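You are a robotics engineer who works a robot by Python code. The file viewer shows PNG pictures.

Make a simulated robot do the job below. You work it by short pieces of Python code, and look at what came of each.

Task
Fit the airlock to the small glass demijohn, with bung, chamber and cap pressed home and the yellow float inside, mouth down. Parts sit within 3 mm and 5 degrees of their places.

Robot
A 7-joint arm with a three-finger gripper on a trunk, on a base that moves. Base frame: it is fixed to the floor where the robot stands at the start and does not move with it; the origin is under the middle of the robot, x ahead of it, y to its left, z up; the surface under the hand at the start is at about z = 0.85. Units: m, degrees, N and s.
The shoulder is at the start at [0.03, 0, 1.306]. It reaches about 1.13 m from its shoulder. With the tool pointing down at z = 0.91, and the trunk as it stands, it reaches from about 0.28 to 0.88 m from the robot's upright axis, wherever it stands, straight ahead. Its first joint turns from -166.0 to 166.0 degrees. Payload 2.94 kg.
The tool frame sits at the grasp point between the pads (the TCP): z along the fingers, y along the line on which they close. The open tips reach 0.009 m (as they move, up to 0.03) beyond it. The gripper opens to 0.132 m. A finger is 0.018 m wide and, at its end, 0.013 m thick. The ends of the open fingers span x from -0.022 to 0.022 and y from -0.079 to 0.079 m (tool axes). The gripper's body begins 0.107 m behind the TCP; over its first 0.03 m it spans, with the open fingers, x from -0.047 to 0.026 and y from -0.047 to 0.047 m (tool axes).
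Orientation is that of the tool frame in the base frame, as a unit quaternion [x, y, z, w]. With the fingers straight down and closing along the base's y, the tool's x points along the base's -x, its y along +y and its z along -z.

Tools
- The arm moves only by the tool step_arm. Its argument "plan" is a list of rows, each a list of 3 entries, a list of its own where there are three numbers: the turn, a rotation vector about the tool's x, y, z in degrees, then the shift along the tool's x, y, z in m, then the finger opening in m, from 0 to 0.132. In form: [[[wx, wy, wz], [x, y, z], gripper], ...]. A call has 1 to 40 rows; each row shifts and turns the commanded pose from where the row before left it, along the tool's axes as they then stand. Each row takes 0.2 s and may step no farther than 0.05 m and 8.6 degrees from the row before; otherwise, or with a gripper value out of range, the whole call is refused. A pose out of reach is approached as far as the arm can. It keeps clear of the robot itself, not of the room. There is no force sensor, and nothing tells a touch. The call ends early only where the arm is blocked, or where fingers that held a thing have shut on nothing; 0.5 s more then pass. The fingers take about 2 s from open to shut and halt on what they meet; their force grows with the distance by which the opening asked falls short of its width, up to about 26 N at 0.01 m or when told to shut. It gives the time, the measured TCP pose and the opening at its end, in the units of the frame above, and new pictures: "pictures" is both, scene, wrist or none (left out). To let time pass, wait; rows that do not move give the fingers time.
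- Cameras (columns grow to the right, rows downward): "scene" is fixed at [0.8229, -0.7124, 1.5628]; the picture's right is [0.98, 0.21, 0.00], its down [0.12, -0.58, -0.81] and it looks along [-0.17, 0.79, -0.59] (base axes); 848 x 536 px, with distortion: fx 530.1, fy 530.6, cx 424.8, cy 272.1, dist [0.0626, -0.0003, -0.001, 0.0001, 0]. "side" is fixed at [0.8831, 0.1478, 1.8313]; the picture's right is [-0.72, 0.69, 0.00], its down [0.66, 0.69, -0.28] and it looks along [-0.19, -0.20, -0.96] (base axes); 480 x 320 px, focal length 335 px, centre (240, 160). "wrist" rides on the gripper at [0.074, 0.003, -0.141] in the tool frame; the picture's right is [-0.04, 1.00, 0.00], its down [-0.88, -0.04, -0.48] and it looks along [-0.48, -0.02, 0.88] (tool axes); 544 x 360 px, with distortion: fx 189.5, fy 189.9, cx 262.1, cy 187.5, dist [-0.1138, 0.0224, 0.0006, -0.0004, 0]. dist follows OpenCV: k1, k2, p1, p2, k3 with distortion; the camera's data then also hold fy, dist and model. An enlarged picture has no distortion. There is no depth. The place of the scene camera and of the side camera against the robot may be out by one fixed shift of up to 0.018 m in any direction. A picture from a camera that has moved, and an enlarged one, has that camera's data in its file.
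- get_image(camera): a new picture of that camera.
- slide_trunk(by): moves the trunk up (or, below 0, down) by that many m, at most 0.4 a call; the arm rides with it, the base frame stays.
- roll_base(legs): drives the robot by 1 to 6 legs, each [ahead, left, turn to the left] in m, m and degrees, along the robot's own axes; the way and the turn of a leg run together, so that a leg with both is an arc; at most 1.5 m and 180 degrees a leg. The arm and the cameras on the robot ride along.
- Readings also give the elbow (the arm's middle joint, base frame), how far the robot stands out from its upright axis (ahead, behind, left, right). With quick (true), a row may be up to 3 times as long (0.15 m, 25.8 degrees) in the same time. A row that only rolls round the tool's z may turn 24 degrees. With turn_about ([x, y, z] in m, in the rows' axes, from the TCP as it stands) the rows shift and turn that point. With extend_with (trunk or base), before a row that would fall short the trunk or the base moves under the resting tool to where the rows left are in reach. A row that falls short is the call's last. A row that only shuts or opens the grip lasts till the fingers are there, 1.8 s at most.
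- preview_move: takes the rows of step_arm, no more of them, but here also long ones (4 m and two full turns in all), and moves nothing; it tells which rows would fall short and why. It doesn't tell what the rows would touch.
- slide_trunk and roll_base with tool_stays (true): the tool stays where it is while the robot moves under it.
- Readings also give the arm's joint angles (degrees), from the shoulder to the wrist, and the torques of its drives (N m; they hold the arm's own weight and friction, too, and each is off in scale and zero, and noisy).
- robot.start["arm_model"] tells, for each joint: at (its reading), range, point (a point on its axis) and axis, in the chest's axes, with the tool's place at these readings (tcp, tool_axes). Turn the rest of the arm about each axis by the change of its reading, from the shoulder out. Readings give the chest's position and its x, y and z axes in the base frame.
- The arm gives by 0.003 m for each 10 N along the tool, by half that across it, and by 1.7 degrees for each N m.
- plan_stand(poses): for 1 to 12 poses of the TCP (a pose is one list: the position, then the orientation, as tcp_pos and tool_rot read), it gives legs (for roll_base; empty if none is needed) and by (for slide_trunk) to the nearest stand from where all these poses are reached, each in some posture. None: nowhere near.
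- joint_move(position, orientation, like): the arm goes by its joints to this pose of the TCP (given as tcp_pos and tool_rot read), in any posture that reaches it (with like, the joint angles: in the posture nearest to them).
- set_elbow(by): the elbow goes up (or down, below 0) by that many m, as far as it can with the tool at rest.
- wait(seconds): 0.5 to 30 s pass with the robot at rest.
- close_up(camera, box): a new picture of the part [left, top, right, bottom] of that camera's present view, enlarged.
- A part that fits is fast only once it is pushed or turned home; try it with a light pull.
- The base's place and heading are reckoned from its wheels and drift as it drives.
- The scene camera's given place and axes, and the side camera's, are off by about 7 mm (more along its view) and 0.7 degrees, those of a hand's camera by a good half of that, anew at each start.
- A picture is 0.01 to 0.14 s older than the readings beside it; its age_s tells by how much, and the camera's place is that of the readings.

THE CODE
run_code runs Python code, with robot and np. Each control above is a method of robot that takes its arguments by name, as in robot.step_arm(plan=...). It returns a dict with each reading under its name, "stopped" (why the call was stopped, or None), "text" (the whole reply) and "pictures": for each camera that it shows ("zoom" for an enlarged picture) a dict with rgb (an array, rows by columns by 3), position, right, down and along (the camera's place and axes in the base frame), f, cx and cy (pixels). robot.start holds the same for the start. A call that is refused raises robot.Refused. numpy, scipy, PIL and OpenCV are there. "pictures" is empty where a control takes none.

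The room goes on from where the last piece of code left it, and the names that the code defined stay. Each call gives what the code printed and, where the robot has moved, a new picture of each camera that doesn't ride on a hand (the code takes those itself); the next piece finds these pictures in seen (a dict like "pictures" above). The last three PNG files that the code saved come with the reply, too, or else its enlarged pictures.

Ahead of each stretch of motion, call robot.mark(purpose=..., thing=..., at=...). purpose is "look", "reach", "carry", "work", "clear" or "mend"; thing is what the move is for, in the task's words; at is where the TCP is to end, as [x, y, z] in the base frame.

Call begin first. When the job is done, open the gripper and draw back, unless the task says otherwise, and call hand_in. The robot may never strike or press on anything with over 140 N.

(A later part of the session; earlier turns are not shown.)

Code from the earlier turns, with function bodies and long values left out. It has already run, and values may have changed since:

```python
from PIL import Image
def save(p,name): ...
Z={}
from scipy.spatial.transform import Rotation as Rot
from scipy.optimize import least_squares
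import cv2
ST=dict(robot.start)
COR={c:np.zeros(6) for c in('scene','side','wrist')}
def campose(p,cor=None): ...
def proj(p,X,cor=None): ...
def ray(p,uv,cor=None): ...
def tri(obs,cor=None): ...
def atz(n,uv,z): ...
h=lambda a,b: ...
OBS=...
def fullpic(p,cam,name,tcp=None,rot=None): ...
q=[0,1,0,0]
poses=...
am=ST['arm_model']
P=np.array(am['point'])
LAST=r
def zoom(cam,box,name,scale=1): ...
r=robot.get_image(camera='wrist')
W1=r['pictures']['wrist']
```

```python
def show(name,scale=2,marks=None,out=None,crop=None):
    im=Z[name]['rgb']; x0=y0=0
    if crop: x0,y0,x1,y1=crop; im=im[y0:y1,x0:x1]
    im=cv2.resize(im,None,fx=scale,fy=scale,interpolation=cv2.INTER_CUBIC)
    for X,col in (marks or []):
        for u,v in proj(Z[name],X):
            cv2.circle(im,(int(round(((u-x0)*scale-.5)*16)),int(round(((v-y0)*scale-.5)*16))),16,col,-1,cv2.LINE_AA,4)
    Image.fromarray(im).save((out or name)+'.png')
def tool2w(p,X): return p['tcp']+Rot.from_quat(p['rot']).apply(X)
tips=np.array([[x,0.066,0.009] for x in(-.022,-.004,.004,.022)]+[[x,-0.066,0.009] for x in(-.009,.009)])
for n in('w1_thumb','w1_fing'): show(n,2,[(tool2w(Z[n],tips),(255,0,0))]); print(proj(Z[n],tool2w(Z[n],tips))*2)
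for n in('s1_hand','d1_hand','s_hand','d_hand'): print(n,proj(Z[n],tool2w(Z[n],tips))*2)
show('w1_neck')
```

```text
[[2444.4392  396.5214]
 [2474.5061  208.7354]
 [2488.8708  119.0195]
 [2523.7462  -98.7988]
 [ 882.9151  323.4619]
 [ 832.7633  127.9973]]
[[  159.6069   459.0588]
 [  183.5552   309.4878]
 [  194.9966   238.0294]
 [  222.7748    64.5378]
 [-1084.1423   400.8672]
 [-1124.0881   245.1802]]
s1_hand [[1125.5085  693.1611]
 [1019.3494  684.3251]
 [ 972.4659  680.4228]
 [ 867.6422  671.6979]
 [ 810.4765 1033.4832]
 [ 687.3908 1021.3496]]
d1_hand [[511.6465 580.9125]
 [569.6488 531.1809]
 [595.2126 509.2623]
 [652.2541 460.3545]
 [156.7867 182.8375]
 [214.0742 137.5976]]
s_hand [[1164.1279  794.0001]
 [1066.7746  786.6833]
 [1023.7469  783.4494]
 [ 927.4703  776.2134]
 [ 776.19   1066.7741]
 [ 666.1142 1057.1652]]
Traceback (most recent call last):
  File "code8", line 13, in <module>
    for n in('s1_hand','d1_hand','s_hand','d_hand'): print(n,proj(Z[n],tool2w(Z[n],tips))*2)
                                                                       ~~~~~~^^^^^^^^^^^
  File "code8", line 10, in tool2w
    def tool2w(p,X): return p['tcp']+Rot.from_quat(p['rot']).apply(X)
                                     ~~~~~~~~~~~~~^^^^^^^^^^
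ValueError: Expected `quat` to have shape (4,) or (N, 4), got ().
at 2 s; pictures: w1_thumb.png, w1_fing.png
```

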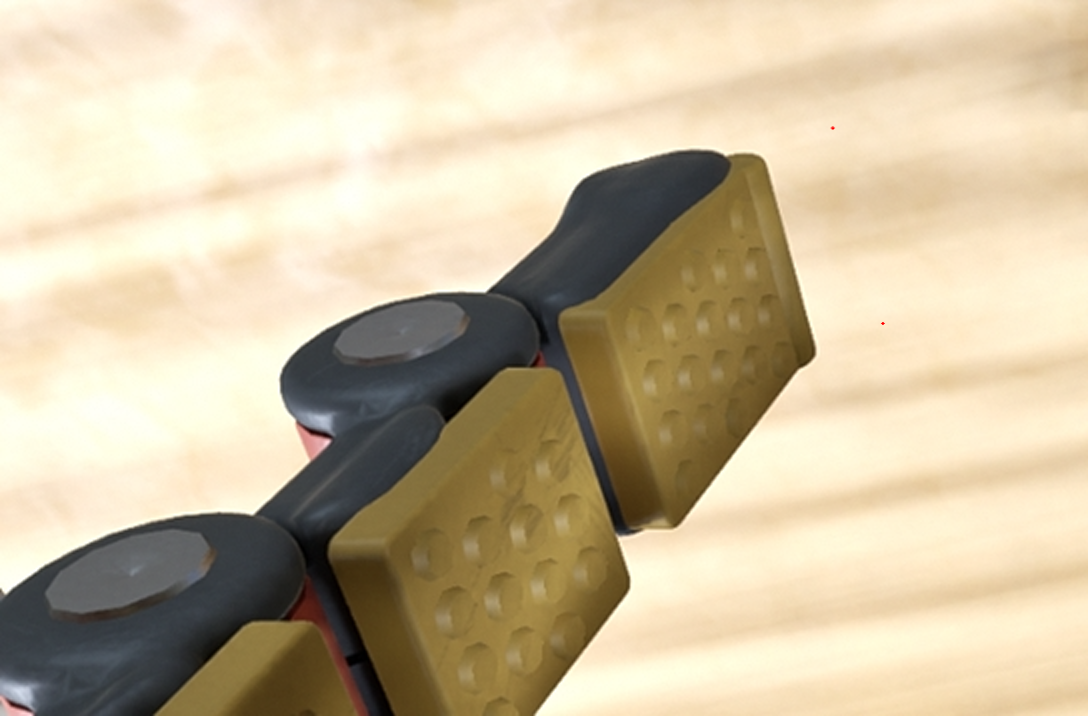

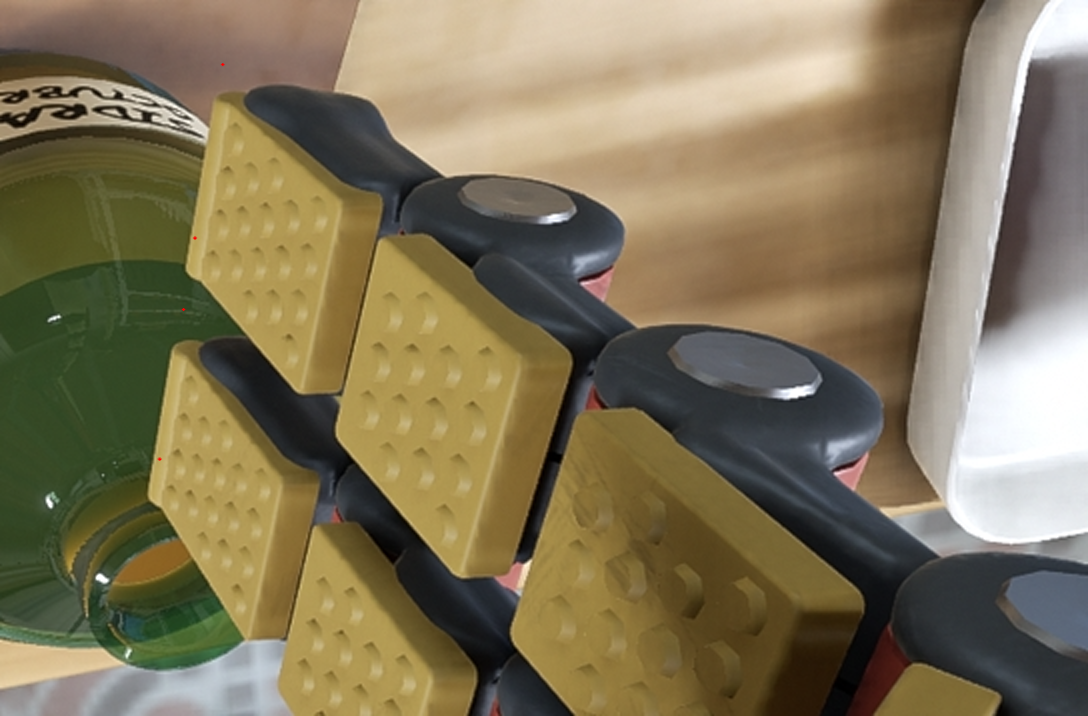

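```python
for n in('d_hand','s_base','w_base'):
    Z[n]['tcp']=np.array(ST['tcp_pos']); Z[n]['rot']=np.array(ST['tool_rot'])
for k,uv in dict(bung=(295,284),float=(247,556),cap=(473.5,628.5),rim=(780,466),tube=(779.5,445),st1=(669,266),st2=(899,277),st3=(885,489),st4=(666,480),b1=(147,44)).items():
    OBS[k].append(('w1_parts',h(*uv)))
# tool points: name -> (prior, sigma, obs)
TOBS={
 'f1':([.022,.066,.008],[.0005,.0007,.001],[('w1_fing',h(217,96)),('s1_hand',h(806,618)),('s_hand',(427,357))]),
 'f2':([.004,.066,.008],[.0005,.0007,.001],[('w1_fing',h(186,274)),('s1_hand',h(916,625)),('s_hand',(476,360))]),
 'f3':([-.004,.066,.008],[.0005,.0007,.001],[('w1_fing',h(174,344)),('s1_hand',h(961,630)),('s_hand',(498,362))]),
 'f4':([-.022,.066,.008],[.0005,.0007,.001],[('w1_fing',h(148,499)),('s1_hand',h(1073,638)),('s_hand',(548,365)),('d1_hand',h(516,584))]),
 't1':([.009,-.066,.008],[.0005,.0007,.001],[('w1_thumb',h(764,156)),('d1_hand',h(215,139)),('d_hand',h(177,39))]),
 't2':([-.009,-.066,.008],[.0005,.0007,.001],[('w1_thumb',h(817,358)),('d1_hand',h(159,184)),('d_hand',h(135,72))]),
 'p1':([-.024,.075,-.02],[.01]*3,[('s1_hand',h(1091,432)),('s_hand',(554,268)),('d1_hand',h(551,549)),('d_hand',h(510,352))]),
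 'p2':([-.024,.075,-.05],[.01]*3,[('s1_hand',h(1089,260)),('s_hand',(546,186)),('d1_hand',h(557,482)),('d_hand',h(543,294))]),
 'p3':([-.024,.075,-.08],[.01]*3,[('s1_hand',h(1085,82)),('s_hand',(537,101)),('d1_hand',h(564,408)),('d_hand',h(580,231))]),
}
def bundle(verbose=True):
    global COR,PT,TP,PE
    names=list(OBS); tn=list(TOBS)
    key=lambda n:tuple(Z[n]['tcp'])
    pk=sorted({key(n) for k in OBS for n,_ in OBS[k] if Z[n]['cam']=='wrist'}|{key(n) for k in TOBS for n,_ in TOBS[k][2]})
    x0=np.r_[COR['scene'],COR['side'],COR['wrist'],np.ravel([tri(OBS[k])[0] for k in names]),np.ravel([TOBS[k][0] for k in tn]),np.zeros(6*len(pk))]
    def unpack(x):
        cor=dict(scene=x[:6],side=x[6:12],wrist=x[12:18]); i=18
        P=dict(zip(names,x[i:i+3*len(names)].reshape(-1,3))); i+=3*len(names)
        T=dict(zip(tn,x[i:i+3*len(tn)].reshape(-1,3))); i+=3*len(tn)
        E=dict(zip(pk,x[i:].reshape(-1,6))); return cor,P,T,E
    def res(x,rep=False):
        cor,P,T,E=unpack(x); out=[]
        ER={k:Rot.from_rotvec(e[3:]).as_matrix() for k,e in E.items()}
        cp={}
        def pr(n,X):
            if n not in cp: cp[n]=campose(Z[n],cor)
            C,R=cp[n]; q=(X-C)@R; p=Z[n]; return np.array([p['f']*q[0]/q[2]+p['cx'],p['f']*q[1]/q[2]+p['cy']])
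        for k in names:
            for n,uv in OBS[k]:
                X=P[k]
                if Z[n]['cam']=='wrist':
                    t=Z[n]['tcp']; X=t+ER[key(n)].T@(X-t-E[key(n)][:3])
                e=pr(n,X)-uv; out+=list(e/(1.0 if k not in('neck','b1') else 2))
                if rep and np.abs(e).max()>1.5: print('  ',k,n,e)
        for k in tn:
            for n,uv in TOBS[k][2]:
                t=Z[n]['tcp']; X=tool2w(Z[n],T[k])
                if Z[n]['cam']!='wrist': X=t+E[key(n)][:3]+ER[key(n)]@(X-t)
                e=pr(n,X)-uv; out+=list(e/1.5)
                if rep and np.abs(e).max()>1.5: print('  ',k,n,e)
            out+=list((T[k]-TOBS[k][0])/TOBS[k][1])
        for c,s,a in(('scene',.012,.7),('side',.012,.7),('wrist',.004,.4)):
            out+=list(cor[c][:3]/s)+list(cor[c][3:]/np.radians(a))
        for k,e in E.items():
            if k==tuple(ST['tcp_pos']): out+=list(e/np.r_[.005,.005,.0007,np.radians([.12,.12,.4])])
            else: out+=list(e/np.r_[.0006,.0006,.0006,np.radians([.12,.12,.12])])
        return np.array(out)
    s=least_squares(res,x0,loss='soft_l1',f_scale=2,x_scale=1e-3)
    COR,PT,TP,PE=unpack(s.x)
    sd=np.sqrt(np.diag(np.linalg.inv(s.jac.T@s.jac))); SD=unpack(sd)
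    if verbose:
        res(s.x,True); print('cost',s.cost,len(s.fun)-len(x0))
        for c in COR: print(c,COR[c][:3]*1e3,np.degrees(COR[c][3:]))
        for k in PT: print(k,PT[k],(SD[1][k]*1e3).round(1))
        for k in TP: print(k,TP[k])
        for k in PE: print(np.array(k),(PE[k][:3]*1e3).round(2),np.degrees(PE[k][3:]).round(2))
bundle()
```

```text
cost 10.756849109030053 113
scene [ 9.4519  0.1178 19.0841] [-0.1929 -0.0857 -0.1443]
side [-3.8136 -1.6317  1.1947] [0.0136 0.274  0.0592]
wrist [ 3.0658 -3.0231  4.2143] [-0.1008  0.0093 -0.3741]
bung [ 0.7329 -0.2602  0.8965] [2.1 2.1 3.7]
float [ 0.8073 -0.2829  0.9005] [2.3 2.2 3.8]
cap [ 0.8447 -0.2275  0.873 ] [2.5 2.2 4.1]
rim [ 0.7658 -0.1366  0.9507] [1.9 1.8 3.2]
tube [ 0.7656 -0.1368  0.9367] [2.  1.8 3.3]
neck [0.8469 0.0345 1.0754] [2.  2.  2.6]
st1 [ 0.7338 -0.164   0.8902] [2.1 2.  3.7]
st2 [ 0.7386 -0.1042  0.8895] [2.1 2.  3.7]
st3 [ 0.7978 -0.109   0.8897] [2.2 2.1 3.8]
st4 [ 0.793  -0.1683  0.8903] [2.2 2.  3.8]
b1 [ 0.6786 -0.2993  0.8584] [2.3 2.4 4.1]
f1 [0.0219 0.0662 0.008 ]
f2 [0.0039 0.0661 0.0078]
f3 [-0.0039  0.0661  0.0079]
f4 [-0.0221  0.066   0.0077]
t1 [ 0.0091 -0.0663  0.0083]
t2 [-0.0089 -0.0662  0.0079]
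p1 [-0.0231  0.0775 -0.0214]
p2 [-0.0233  0.0781 -0.0475]
p3 [-0.0231  0.0787 -0.0733]
[ 0.497  -0.0409  1.3142] [ 0.09 -0.6   0.11] [-0.06 -0.08  0.12]
[ 0.6383 -0.1408  1.3138] [-0.02 -0.02 -0.06] [ 0.05  0.06 -0.02]
at 2 s; pictures: none, as the robot has not moved
```

```python
def circ(c,r,dz=0,n=60):
    a=np.linspace(0,2*np.pi,n,endpoint=False); return np.c_[c[0]+r*np.cos(a),c[1]+r*np.sin(a),np.full(n,c[2]+dz)]
def rad(n,uv,c,dz=0):
    X=atz(n,uv,c[2]+dz); return np.linalg.norm(X[:2]-c[:2])
def silr(n,uv,c):
    C,d=ray(Z[n],uv); u=d[:2]/np.linalg.norm(d[:2]); w=np.array(c[:2])-C[:2]
    t=w@u/np.linalg.norm(d[:2])
    return round(float(u[0]*w[1]-u[1]*w[0])*1e3,2), round(float(C[2]+t*d[2]-c[2])*1e3,1)
def hz(n,uv,c,r,far=False):
    C,d=ray(Z[n],uv); a=d[:2]@d[:2]; w=C[:2]-c[:2]; b=2*w@d[:2]; cc=w@w-r*r
    t=(-b+(1 if far else -1)*np.sqrt(b*b-4*a*cc))/(2*a); return round(float(C[2]+t*d[2]-c[2])*1e3,1)
B=PT['bung']
print('bung head r',silr('s_parts',(138,205),B),silr('s_parts',(298,205),B),'hole',rad('s_parts',(192,193),B),rad('s_parts',(243,193),B))
print('head bottom',hz('s_parts',(216,299),B,.0225),'plug',silr('s_parts',(160,282),B),silr('s_parts',(273,284),B), [hz('s_parts',(216,318),B,r) for r in(.015,.016,.017)])
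F=PT['float']; print('float',silr('s_parts',(422,350),F),silr('s_parts',(511,355),F),hz('s_parts',(464,432),F,.0122))
Cp=PT['cap']; print('cap',silr('s_parts',(540,228),Cp),silr('s_parts',(700,235),Cp),hz('s_parts',(624,290),Cp,.0232),hz('s_parts',(622,315),Cp,.0232))
Rm=PT['rim']; print('chamber',silr('s_chamber',(339,240),Rm),silr('s_chamber',(472,240),Rm),hz('s_chamber',(402,360),Rm,.0188))
N=PT['neck']; print('neck',rad('s_neck',(352,118),N),rad('s_neck',(526,128),N),rad('s_neck',(366,120),N),rad('s_neck',(511,127),N),rad('s_neck',(435,76),N),rad('s_neck',(445,163),N))
S=PT['st1']; C,d=ray(Z['s_chamber'],(273,434)); t=(S[1]-C[1])/d[1]; print('stand foot',C+t*d)
show('s_parts',2,[(circ(B,.0225,-.002),(0,0,255)),(circ(B,.0225,-.017),(0,0,255)),(circ(B,.016,-.038),(0,255,0)),(circ(F,.0122),(0,0,255)),(circ(F,.0122,-.043),(0,0,255)),(circ(Cp,.0232,-.002),(0,255,255)),(circ(Cp,.0232,-.015),(0,255,255))])
show('s_neck',4,[(circ(N,.025),(255,0,0)),(circ(N,.021),(255,255,0))],crop=(320,50,560,260))
show('d_neck',6,[(circ(N,.025),(255,0,0)),(circ(N,.021),(255,255,0))],crop=(150,90,300,230))
```

```text
bung head r (-22.54, -3.6) (22.6, -3.7) hole 0.007287828564282395 0.007064235561863541
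head bottom -16.1 plug (-16.84, -42.1) (16.02, -43.3) [-37.4, -35.8, -34.2]
float (-11.89, -22.3) (12.25, -18.2) -39.6
cap (-22.4, -11.7) (22.87, 1.8) 0.2 -12.2
chamber (-18.83, -30.7) (18.94, -26.3) -58.7
neck 0.025635799422018626 0.0256028855831113 0.021521725340549306 0.02121297327589868 0.026141480843218188 0.020729338347642488
stand foot [ 0.7337 -0.164   0.8602]
at 2 s; pictures: s_parts.png, s_neck.png, d_neck.png
```

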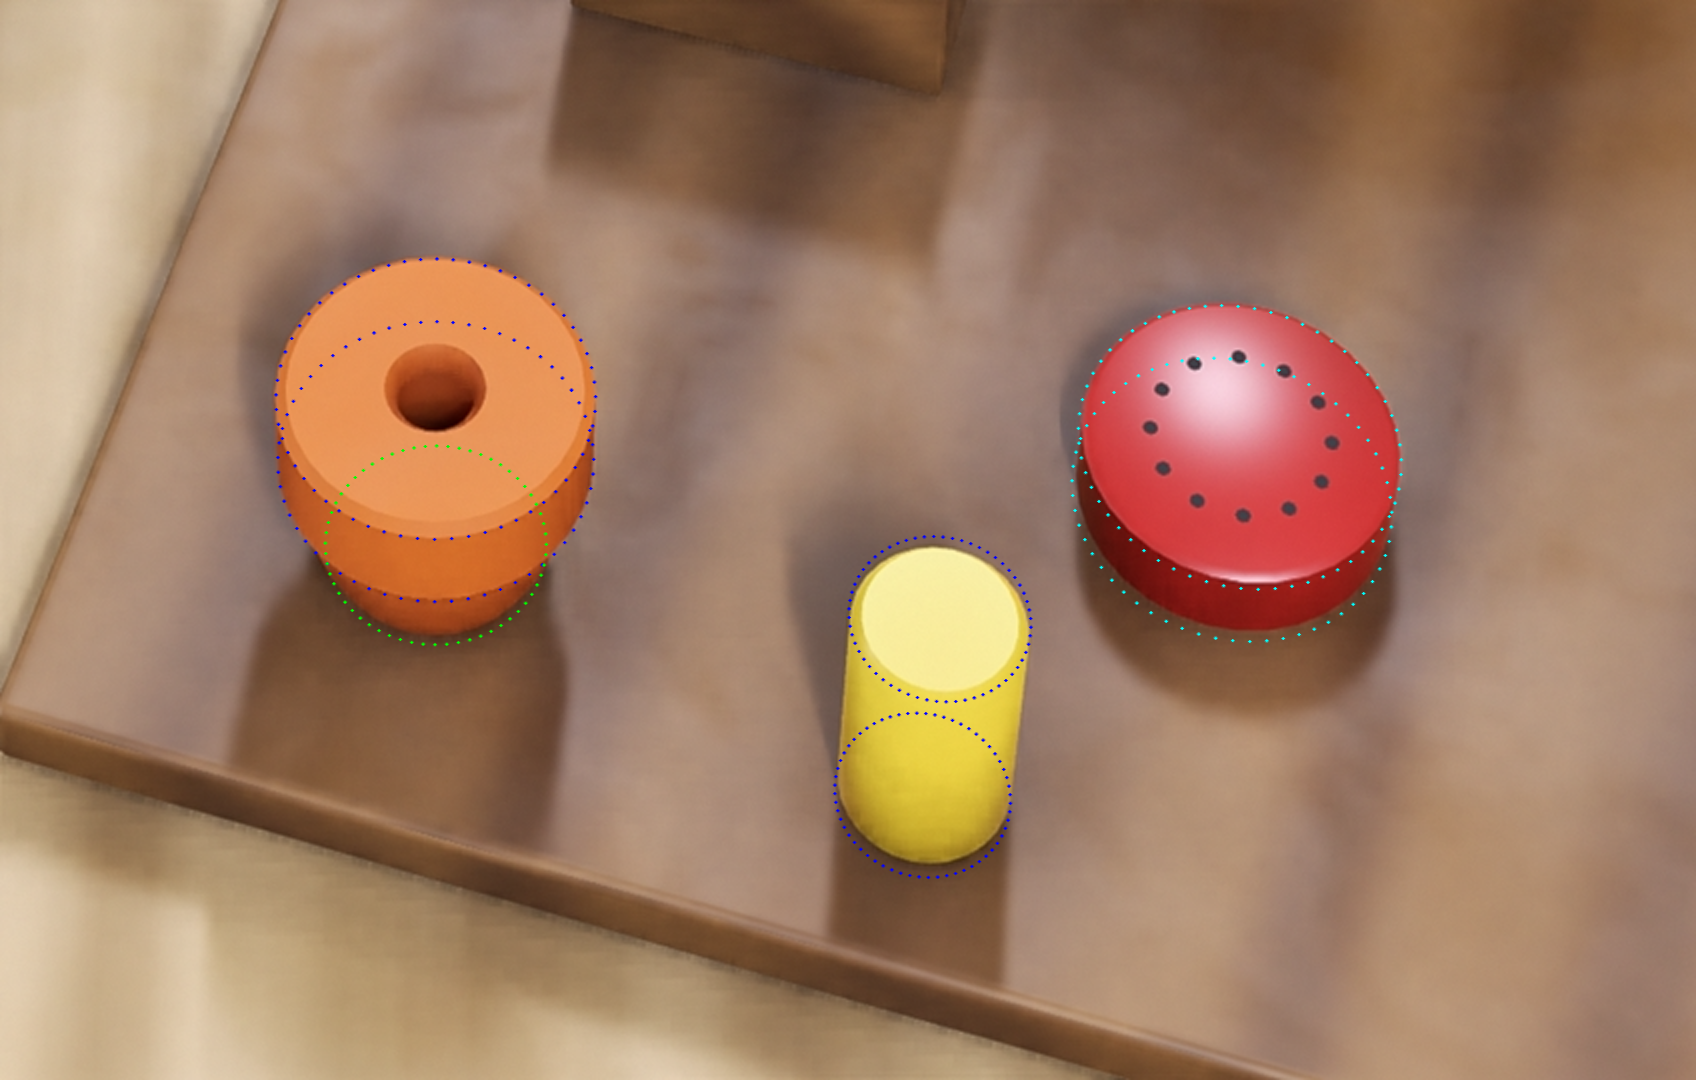

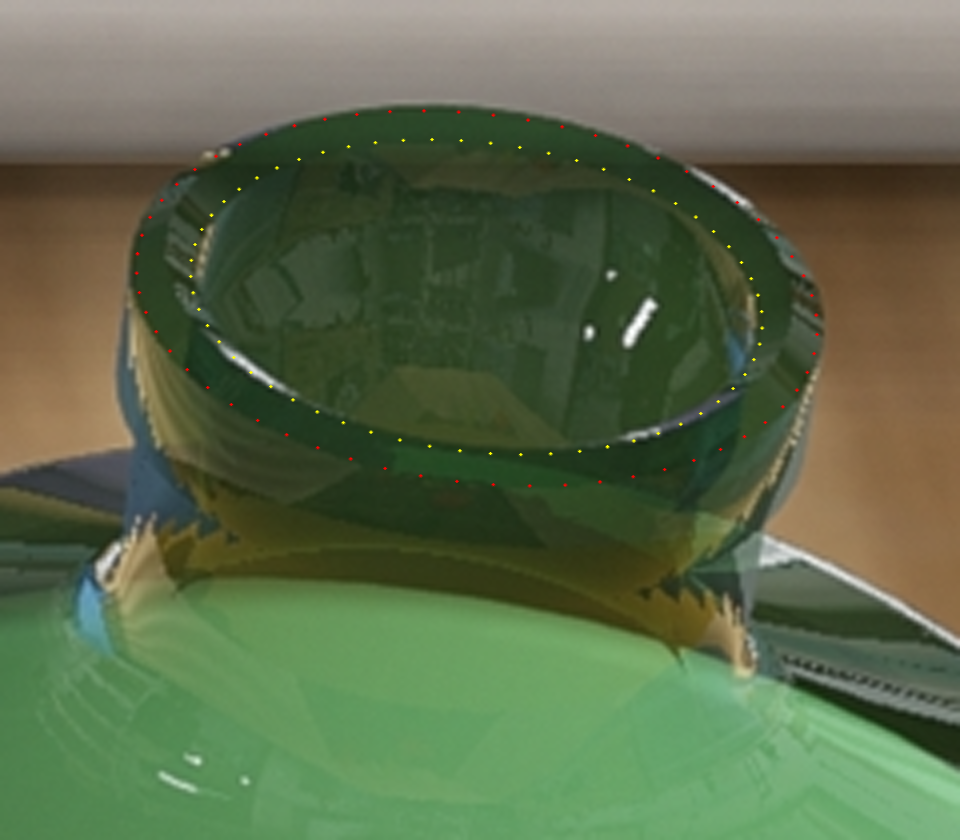

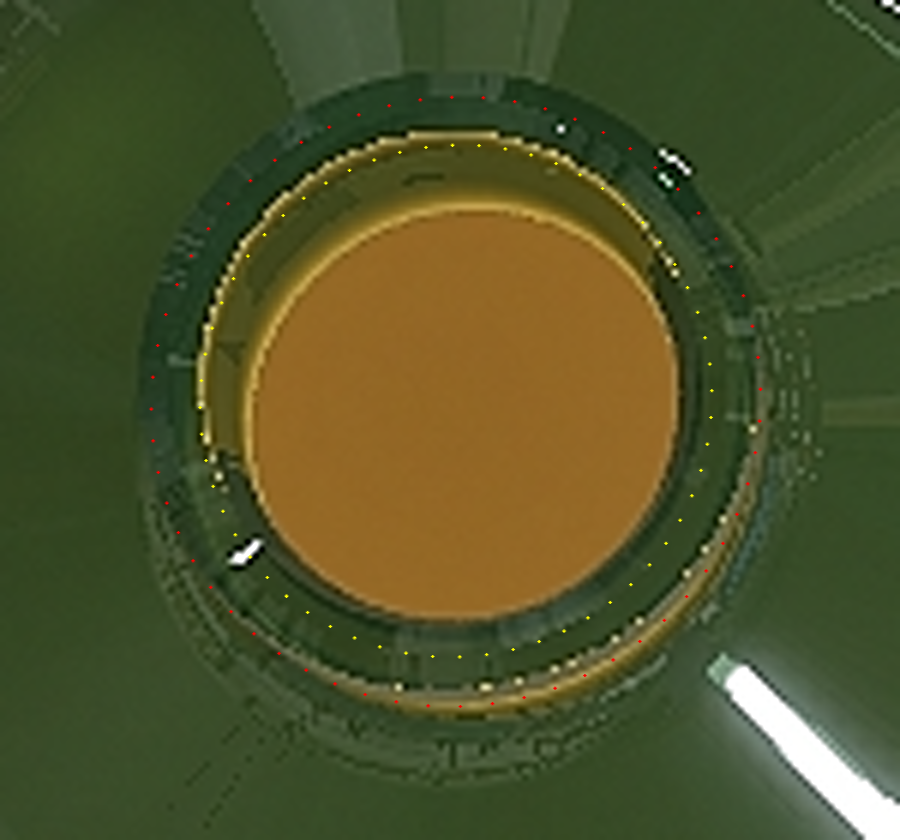

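```python
OBS['neck'][0]=('s_neck',(439.1,123.7)); OBS['neck'][1]=('d_neck',(224.7,153.3))
from scipy.interpolate import BSpline
RD=Rot.from_quat([0,1,0,0])
CMD=dict(p=np.array(LAST['tcp_pos']),R=Rot.from_quat(LAST['tool_rot']),g=0.132)
LOG=[]
def mkrows(ctrl,R1=None,g=None,step=0.04,n=None,ease=True,gspan=(0,0.8)):
    pts=np.array([CMD['p']]+[np.array(c,float) for c in ctrl]); k=min(3,len(pts)-1)
    t=np.r_[np.zeros(k),np.linspace(0,1,len(pts)-k+1),np.ones(k)]
    c=BSpline(t,pts,k)(np.linspace(0,1,500)); s=np.r_[0,np.cumsum(np.linalg.norm(np.diff(c,axis=0),axis=1))]
    R0=CMD['R']; R1=R0 if R1 is None else R1; rv=(R0.inv()*R1).as_rotvec(); g=CMD['g'] if g is None else g
    def prof(n):
        w=np.array([min(1,(i+1)/3,(n-i)/4) if ease else 1 for i in range(n)]); return np.cumsum(w)/w.sum()
    if n is None:
        n=1
        while np.diff(np.r_[0,prof(n)]).max()*max(s[-1]/step,np.degrees(np.linalg.norm(rv))/7)>1: n+=1
    rows=[];p=CMD['p'];R=R0
    for u in prof(n):
        q=np.array([np.interp(u*s[-1],s,c[:,j]) for j in range(3)]) if s[-1]>1e-9 else p
        Rn=R0*Rot.from_rotvec(rv*u); ug=np.clip((u-gspan[0])/(gspan[1]-gspan[0]),0,1)
        rows.append([np.degrees((R.inv()*Rn).as_rotvec()).tolist(),R.inv().apply(q-p).tolist(),float(CMD['g']+(g-CMD['g'])*ug)]); p=q;R=Rn
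    CMD.update(p=p,R=R,g=g); return rows
def run(rows):
    global LAST
    r=robot.step_arm(plan=rows); LAST=r; LOG.append((dict(CMD),r))
    print('t',r['time'],'stopped',r['stopped'],'tcp',r['tcp_pos'],'err mm',((np.array(r['tcp_pos'])-CMD['p'])*1e3).round(1),'tilt',np.degrees((Rot.from_quat(r['tool_rot'])*CMD['R'].inv()).as_rotvec()).round(2),'gap',r['finger_gap'],'\n  q',r['joint angles'],'tau',r['joint torques'],'chest',r['chest position'])
    return r
tgt=[0.733,-0.260,0.965]
rows=mkrows([[0.70,-0.22,1.2],[0.733,-0.26,1.08],tgt],RD,0.07)
pv=robot.preview_move(plan=rows); print(len(rows),pv['text'])
robot.mark(purpose='reach',thing='bung',at=tgt)
r=run(rows)
def boxat(cam,X,w=None):
    p=robot.get_image(camera=cam)['pictures'][cam]; p['cam']=cam
    C,R=campose(p); q=((np.array(X)-C)@R)
    K=np.array([[p['f'],0,p['cx']],[0,p.get('fy',p['f']),p['cy']],[0,0,1]])
    uv=cv2.projectPoints(q[None],np.zeros(3),np.zeros(3),K,np.array(p.get('dist',np.zeros(5))))[0].ravel()
    H,W=p['rgb'].shape[:2]; w=w or W/6; hh=w*H/W
    u=np.clip(uv[0],w/2,W-w/2); v=np.clip(uv[1],hh/2,H-hh/2)
    return [u-w/2,v-hh/2,u+w/2,v+hh/2]
def look(cam,X,name,w=None,scale=2): return zoom(cam,boxat(cam,X,w),name,scale)
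look('wrist',PT['bung'],'w2_bung',140)
look('wrist',(PT['float']+PT['cap'])/2,'w2_fc',100)
look('wrist',(PT['rim']+PT['st1'])/2,'w2_ch',110)
```

```text
13 every row is in reach
t 6.1 stopped None tcp [0.7318, -0.2602, 0.9666] err mm [-1.2 -0.2  1.6] tilt [0.   0.11 0.  ] gap 0.0704 
  q [16.1, 31.8, 27.8, 89.9, 0.1, 30.1, -16.1] tau [1.13, -30.2, -21.45, -7.98, -0.05, -0.08, 0.01] chest [0.1486, -0.1007, 1.3067]
at 6 s; pictures: scene, side, w2_bung.png, w2_fc.png, w2_ch.png
```

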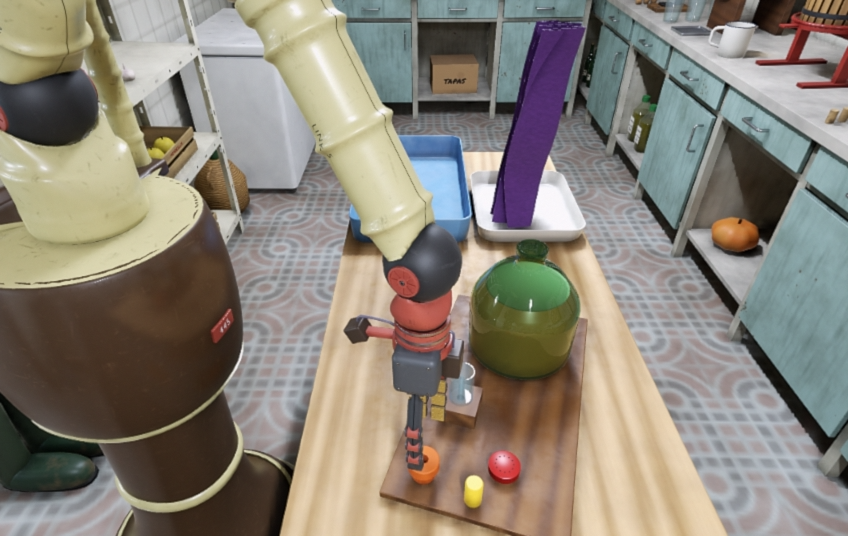

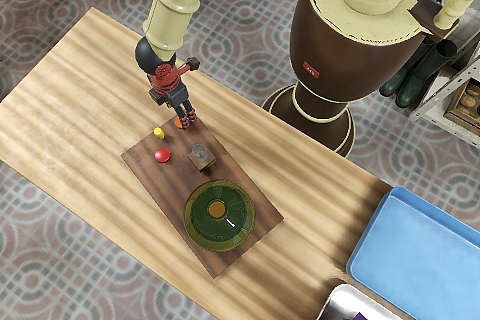

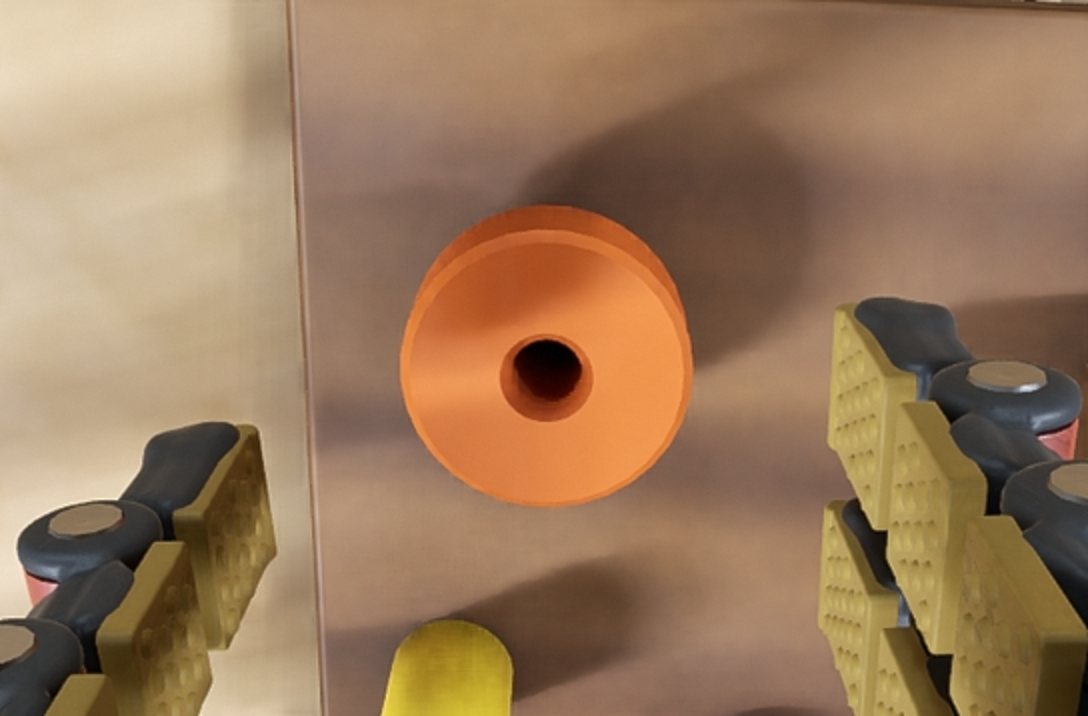

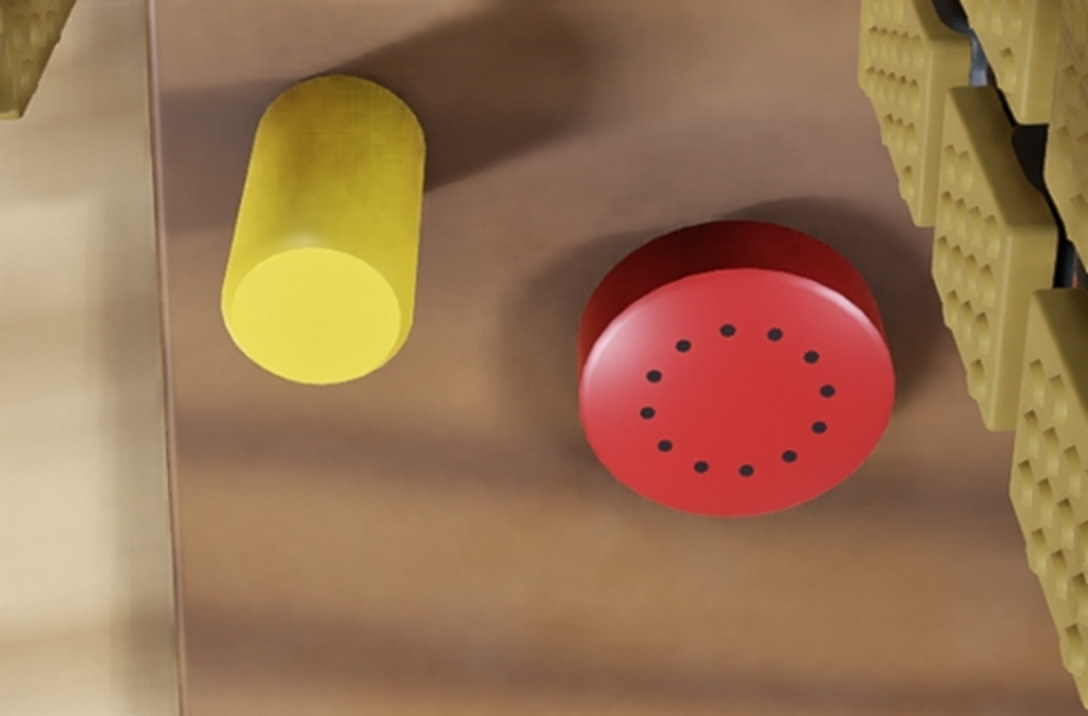

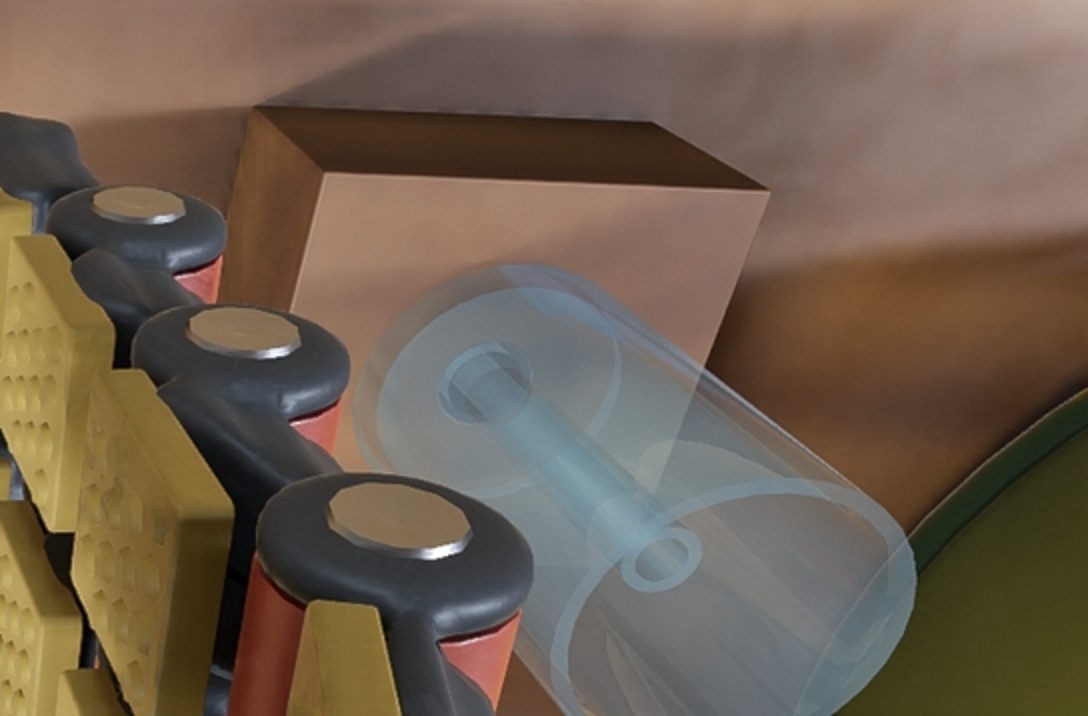

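```python
OBS['bung'].append(('w2_bung',h(546.5,377.5)))
OBS['float'].append(('w2_fc',h(316,316)))
OBS['cap'].append(('w2_fc',h(737.5,402)))
OBS['st1'].append(('w2_ch',h(324,172))); OBS['st2'].append(('w2_ch',h(770,190))); OBS['tube'].append(('w2_ch',h(662,559)))
T=np.array(LAST['tcp_pos'])
look('scene',T+[0,0,-.005],'s2_hand',160)
look('side',T,'d2_hand')
look('wrist',PT['neck'],'w2_neck',100)
```

```text
at 6 s; pictures: s2_hand.png, d2_hand.png, w2_neck.png
```

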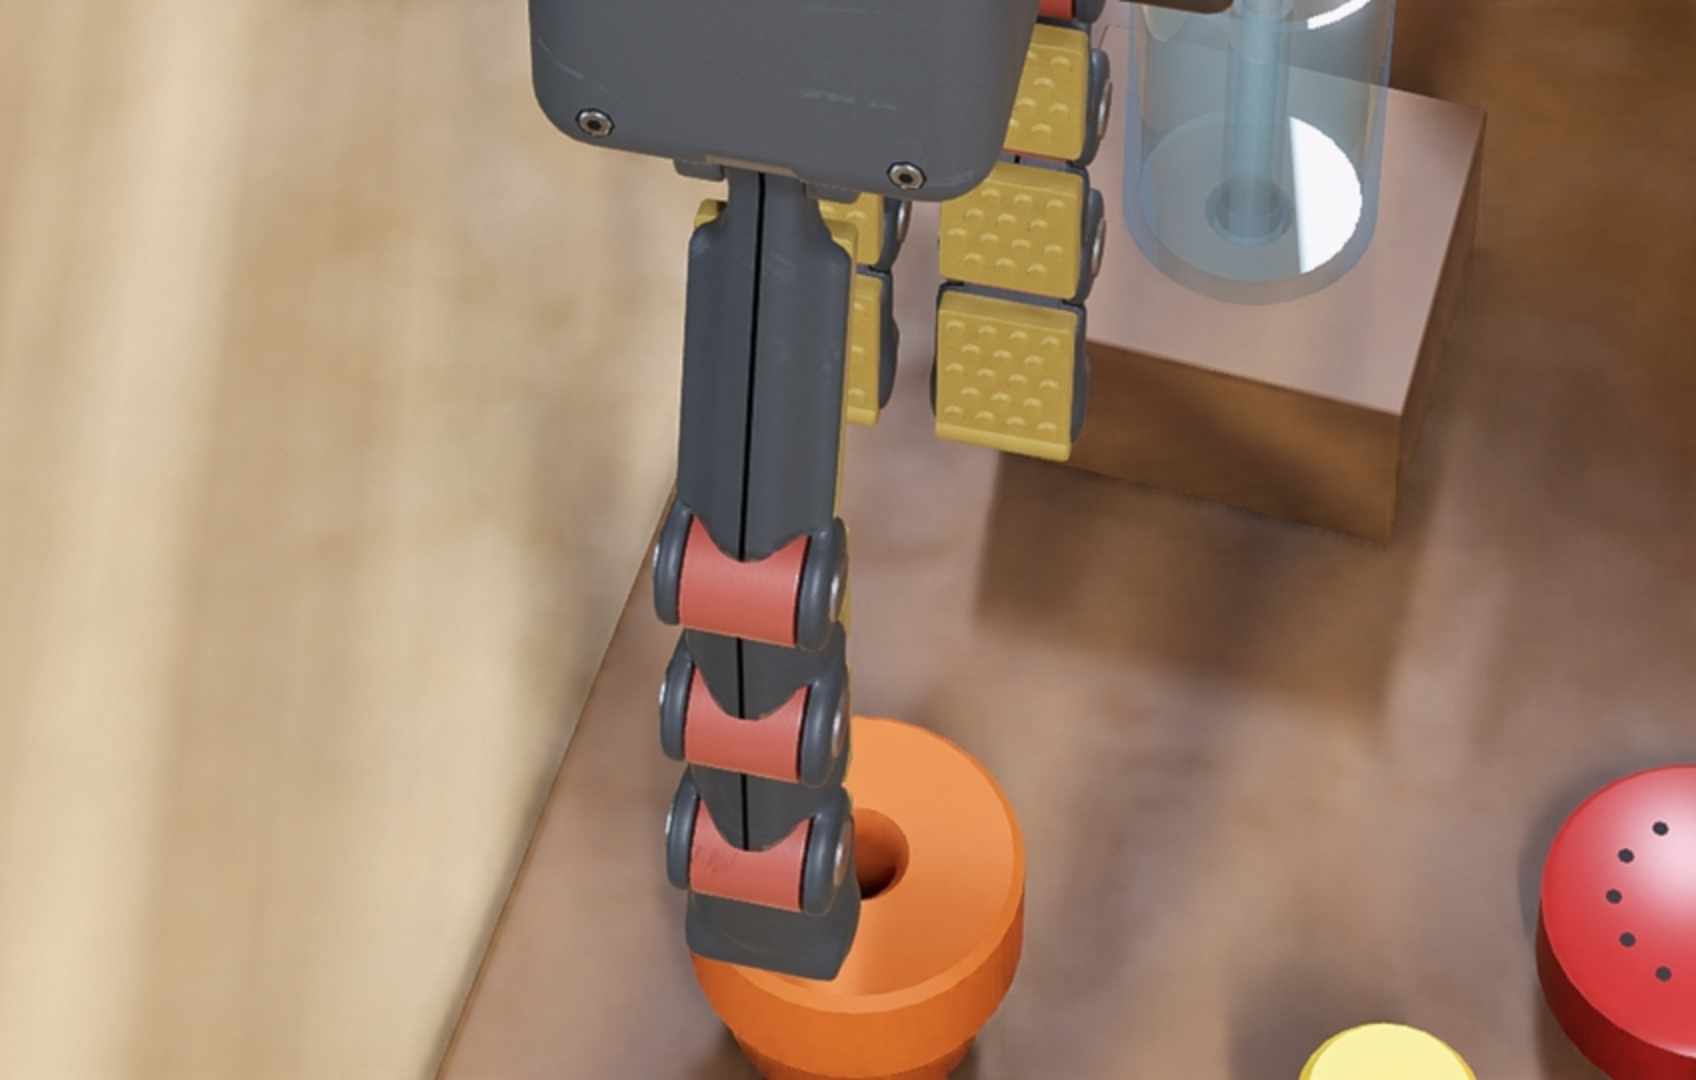

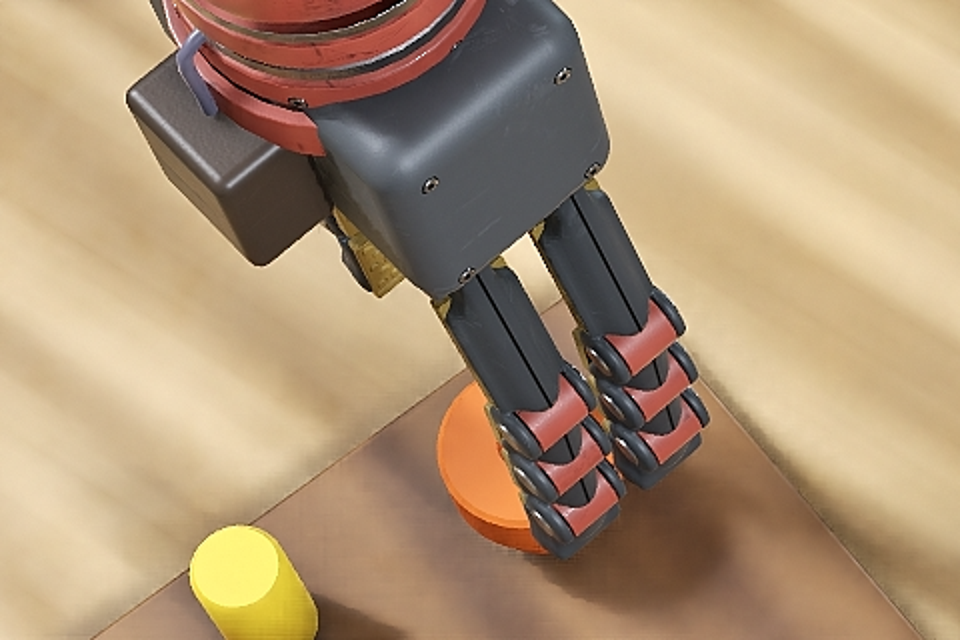

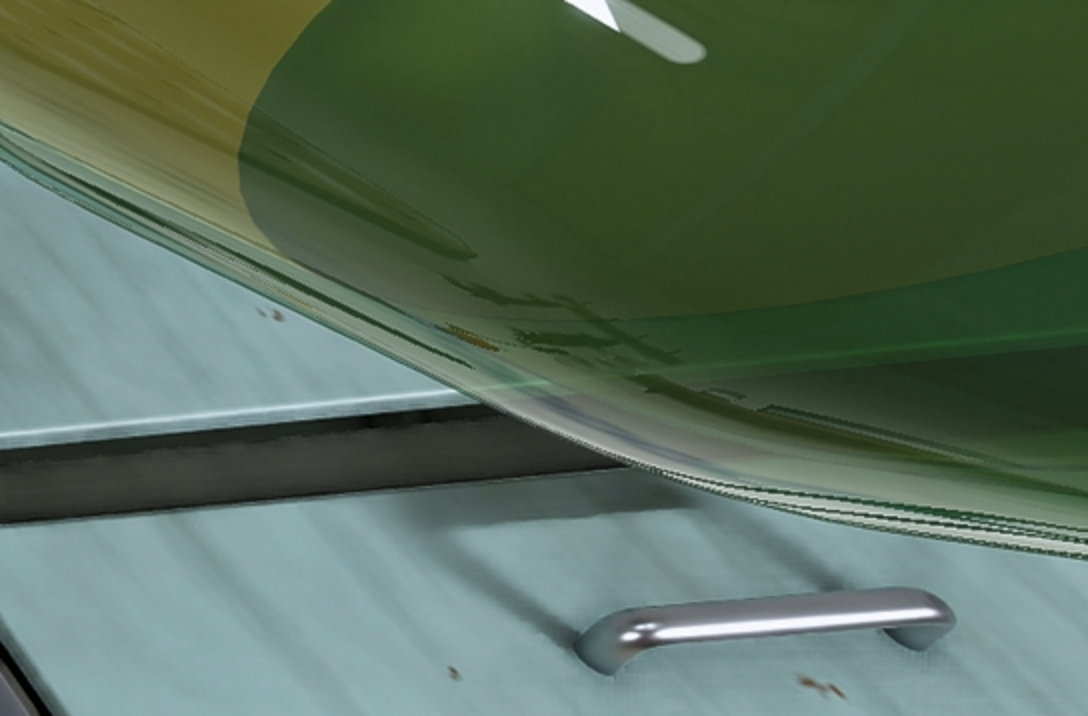

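```python
sg=[.0004,.0007,.005]
TOBS.update({
 'g1':([.022,.0352,.027],sg,[('w2_bung',h(836,306))]),
 'g2':([.004,.0352,.027],sg,[('w2_bung',h(827,446)),('s2_hand',h(877,423))]),
 'g3':([-.004,.0352,.027],sg,[('w2_bung',h(825,503)),('s2_hand',h(937,436))]),
 'g4':([-.022,.0352,.027],sg,[('w2_bung',h(818,624)),('s2_hand',h(1069,460))]),
 'u1':([.009,-.0352,.027],sg,[('w2_bung',h(258,427))]),
 'u2':([-.009,-.0352,.027],sg,[('w2_bung',h(277,557)),('d2_hand',h(379,298))]),
})
bundle()
```

```text
cost 18.29727073415284 145
scene [ 8.3492  0.0343 20.2389] [-0.1799  0.0001 -0.1716]
side [-3.8613 -1.122   1.2877] [0.0912 0.2251 0.106 ]
wrist [ 2.6385 -3.4481  3.1784] [-0.1752 -0.0167 -0.4545]
bung [ 0.7331 -0.2607  0.8985] [0.7 0.7 1.1]
float [ 0.8072 -0.2833  0.9024] [0.8 0.8 1.1]
cap [ 0.8447 -0.2281  0.8752] [0.9 0.8 1.2]
rim [ 0.766  -0.1373  0.9522] [0.7 0.7 1. ]
tube [ 0.7658 -0.1376  0.9384] [0.7 0.7 1. ]
neck [0.8468 0.0326 1.0769] [1.1 1.2 1.2]
st1 [ 0.7341 -0.1648  0.8921] [0.8 0.8 1.1]
st2 [ 0.739  -0.1051  0.8913] [0.9 0.8 1.2]
st3 [ 0.7979 -0.1098  0.8915] [0.9 0.8 1.2]
st4 [ 0.7932 -0.1691  0.8922] [0.8 0.8 1.2]
b1 [ 0.679  -0.2997  0.8606] [0.9 1.  1.5]
f1 [0.0222 0.0661 0.0082]
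f2 [0.0041 0.066  0.008 ]
f3 [-0.0037  0.066   0.0081]
f4 [-0.0219  0.0658  0.0078]
t1 [ 0.0094 -0.067   0.0081]
t2 [-0.0087 -0.0669  0.0077]
p1 [-0.0229  0.0771 -0.0213]
p2 [-0.023   0.0777 -0.0473]
p3 [-0.0229  0.0784 -0.0731]
g1 [0.022  0.0353 0.0249]
g2 [0.0038 0.0353 0.0257]
g3 [-0.0043  0.0355  0.0264]
g4 [-0.0222  0.0355  0.0265]
u1 [ 0.0089 -0.0348  0.026 ]
u2 [-0.0091 -0.0348  0.026 ]
[ 0.497  -0.0409  1.3142] [ 0.45 -0.53  0.  ] [-0.05 -0.12  0.05]
[ 0.6383 -0.1408  1.3138] [ 0.16 -0.09 -0.03] [ 0.07 -0.   -0.05]
[ 0.7318 -0.2602  0.9666] [-0.18  0.08  0.05] [-0.04  0.07  0.05]
at 6 s; pictures: none, as the robot has not moved
```

```python
def off(): return np.array(LAST['tcp_pos'])-CMD['p']
def grip(g): CMD['g']=g; return [[[0,0,0],[0,0,0],float(g)]]
tgt=np.array([0.7332,-0.2607,0.9162])
robot.mark(purpose='reach',thing='bung',at=tgt.tolist())
r=run(mkrows([tgt-off()],g=0.06,step=0.025)+grip(0.03))
T=np.array(LAST['tcp_pos'])
look('scene',T+[0,0,-.02],'s3')
look('wrist',PT['bung'],'w3',110)
```

```text
t 8.0 stopped None tcp [0.7332, -0.2621, 0.9162] err mm [-1.2 -1.6  1.6] tilt [0.   0.11 0.  ] gap 0.0435 
  q [16.2, 36.7, 29.3, 87.1, 0.1, 26.6, -16.2] tau [0.38, -30.53, -21.32, -7.6, -0.13, 0.06, 0.11] chest [0.1488, -0.1008, 1.3067]
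at 8 s; pictures: scene, side, s3.png, w3.png
```

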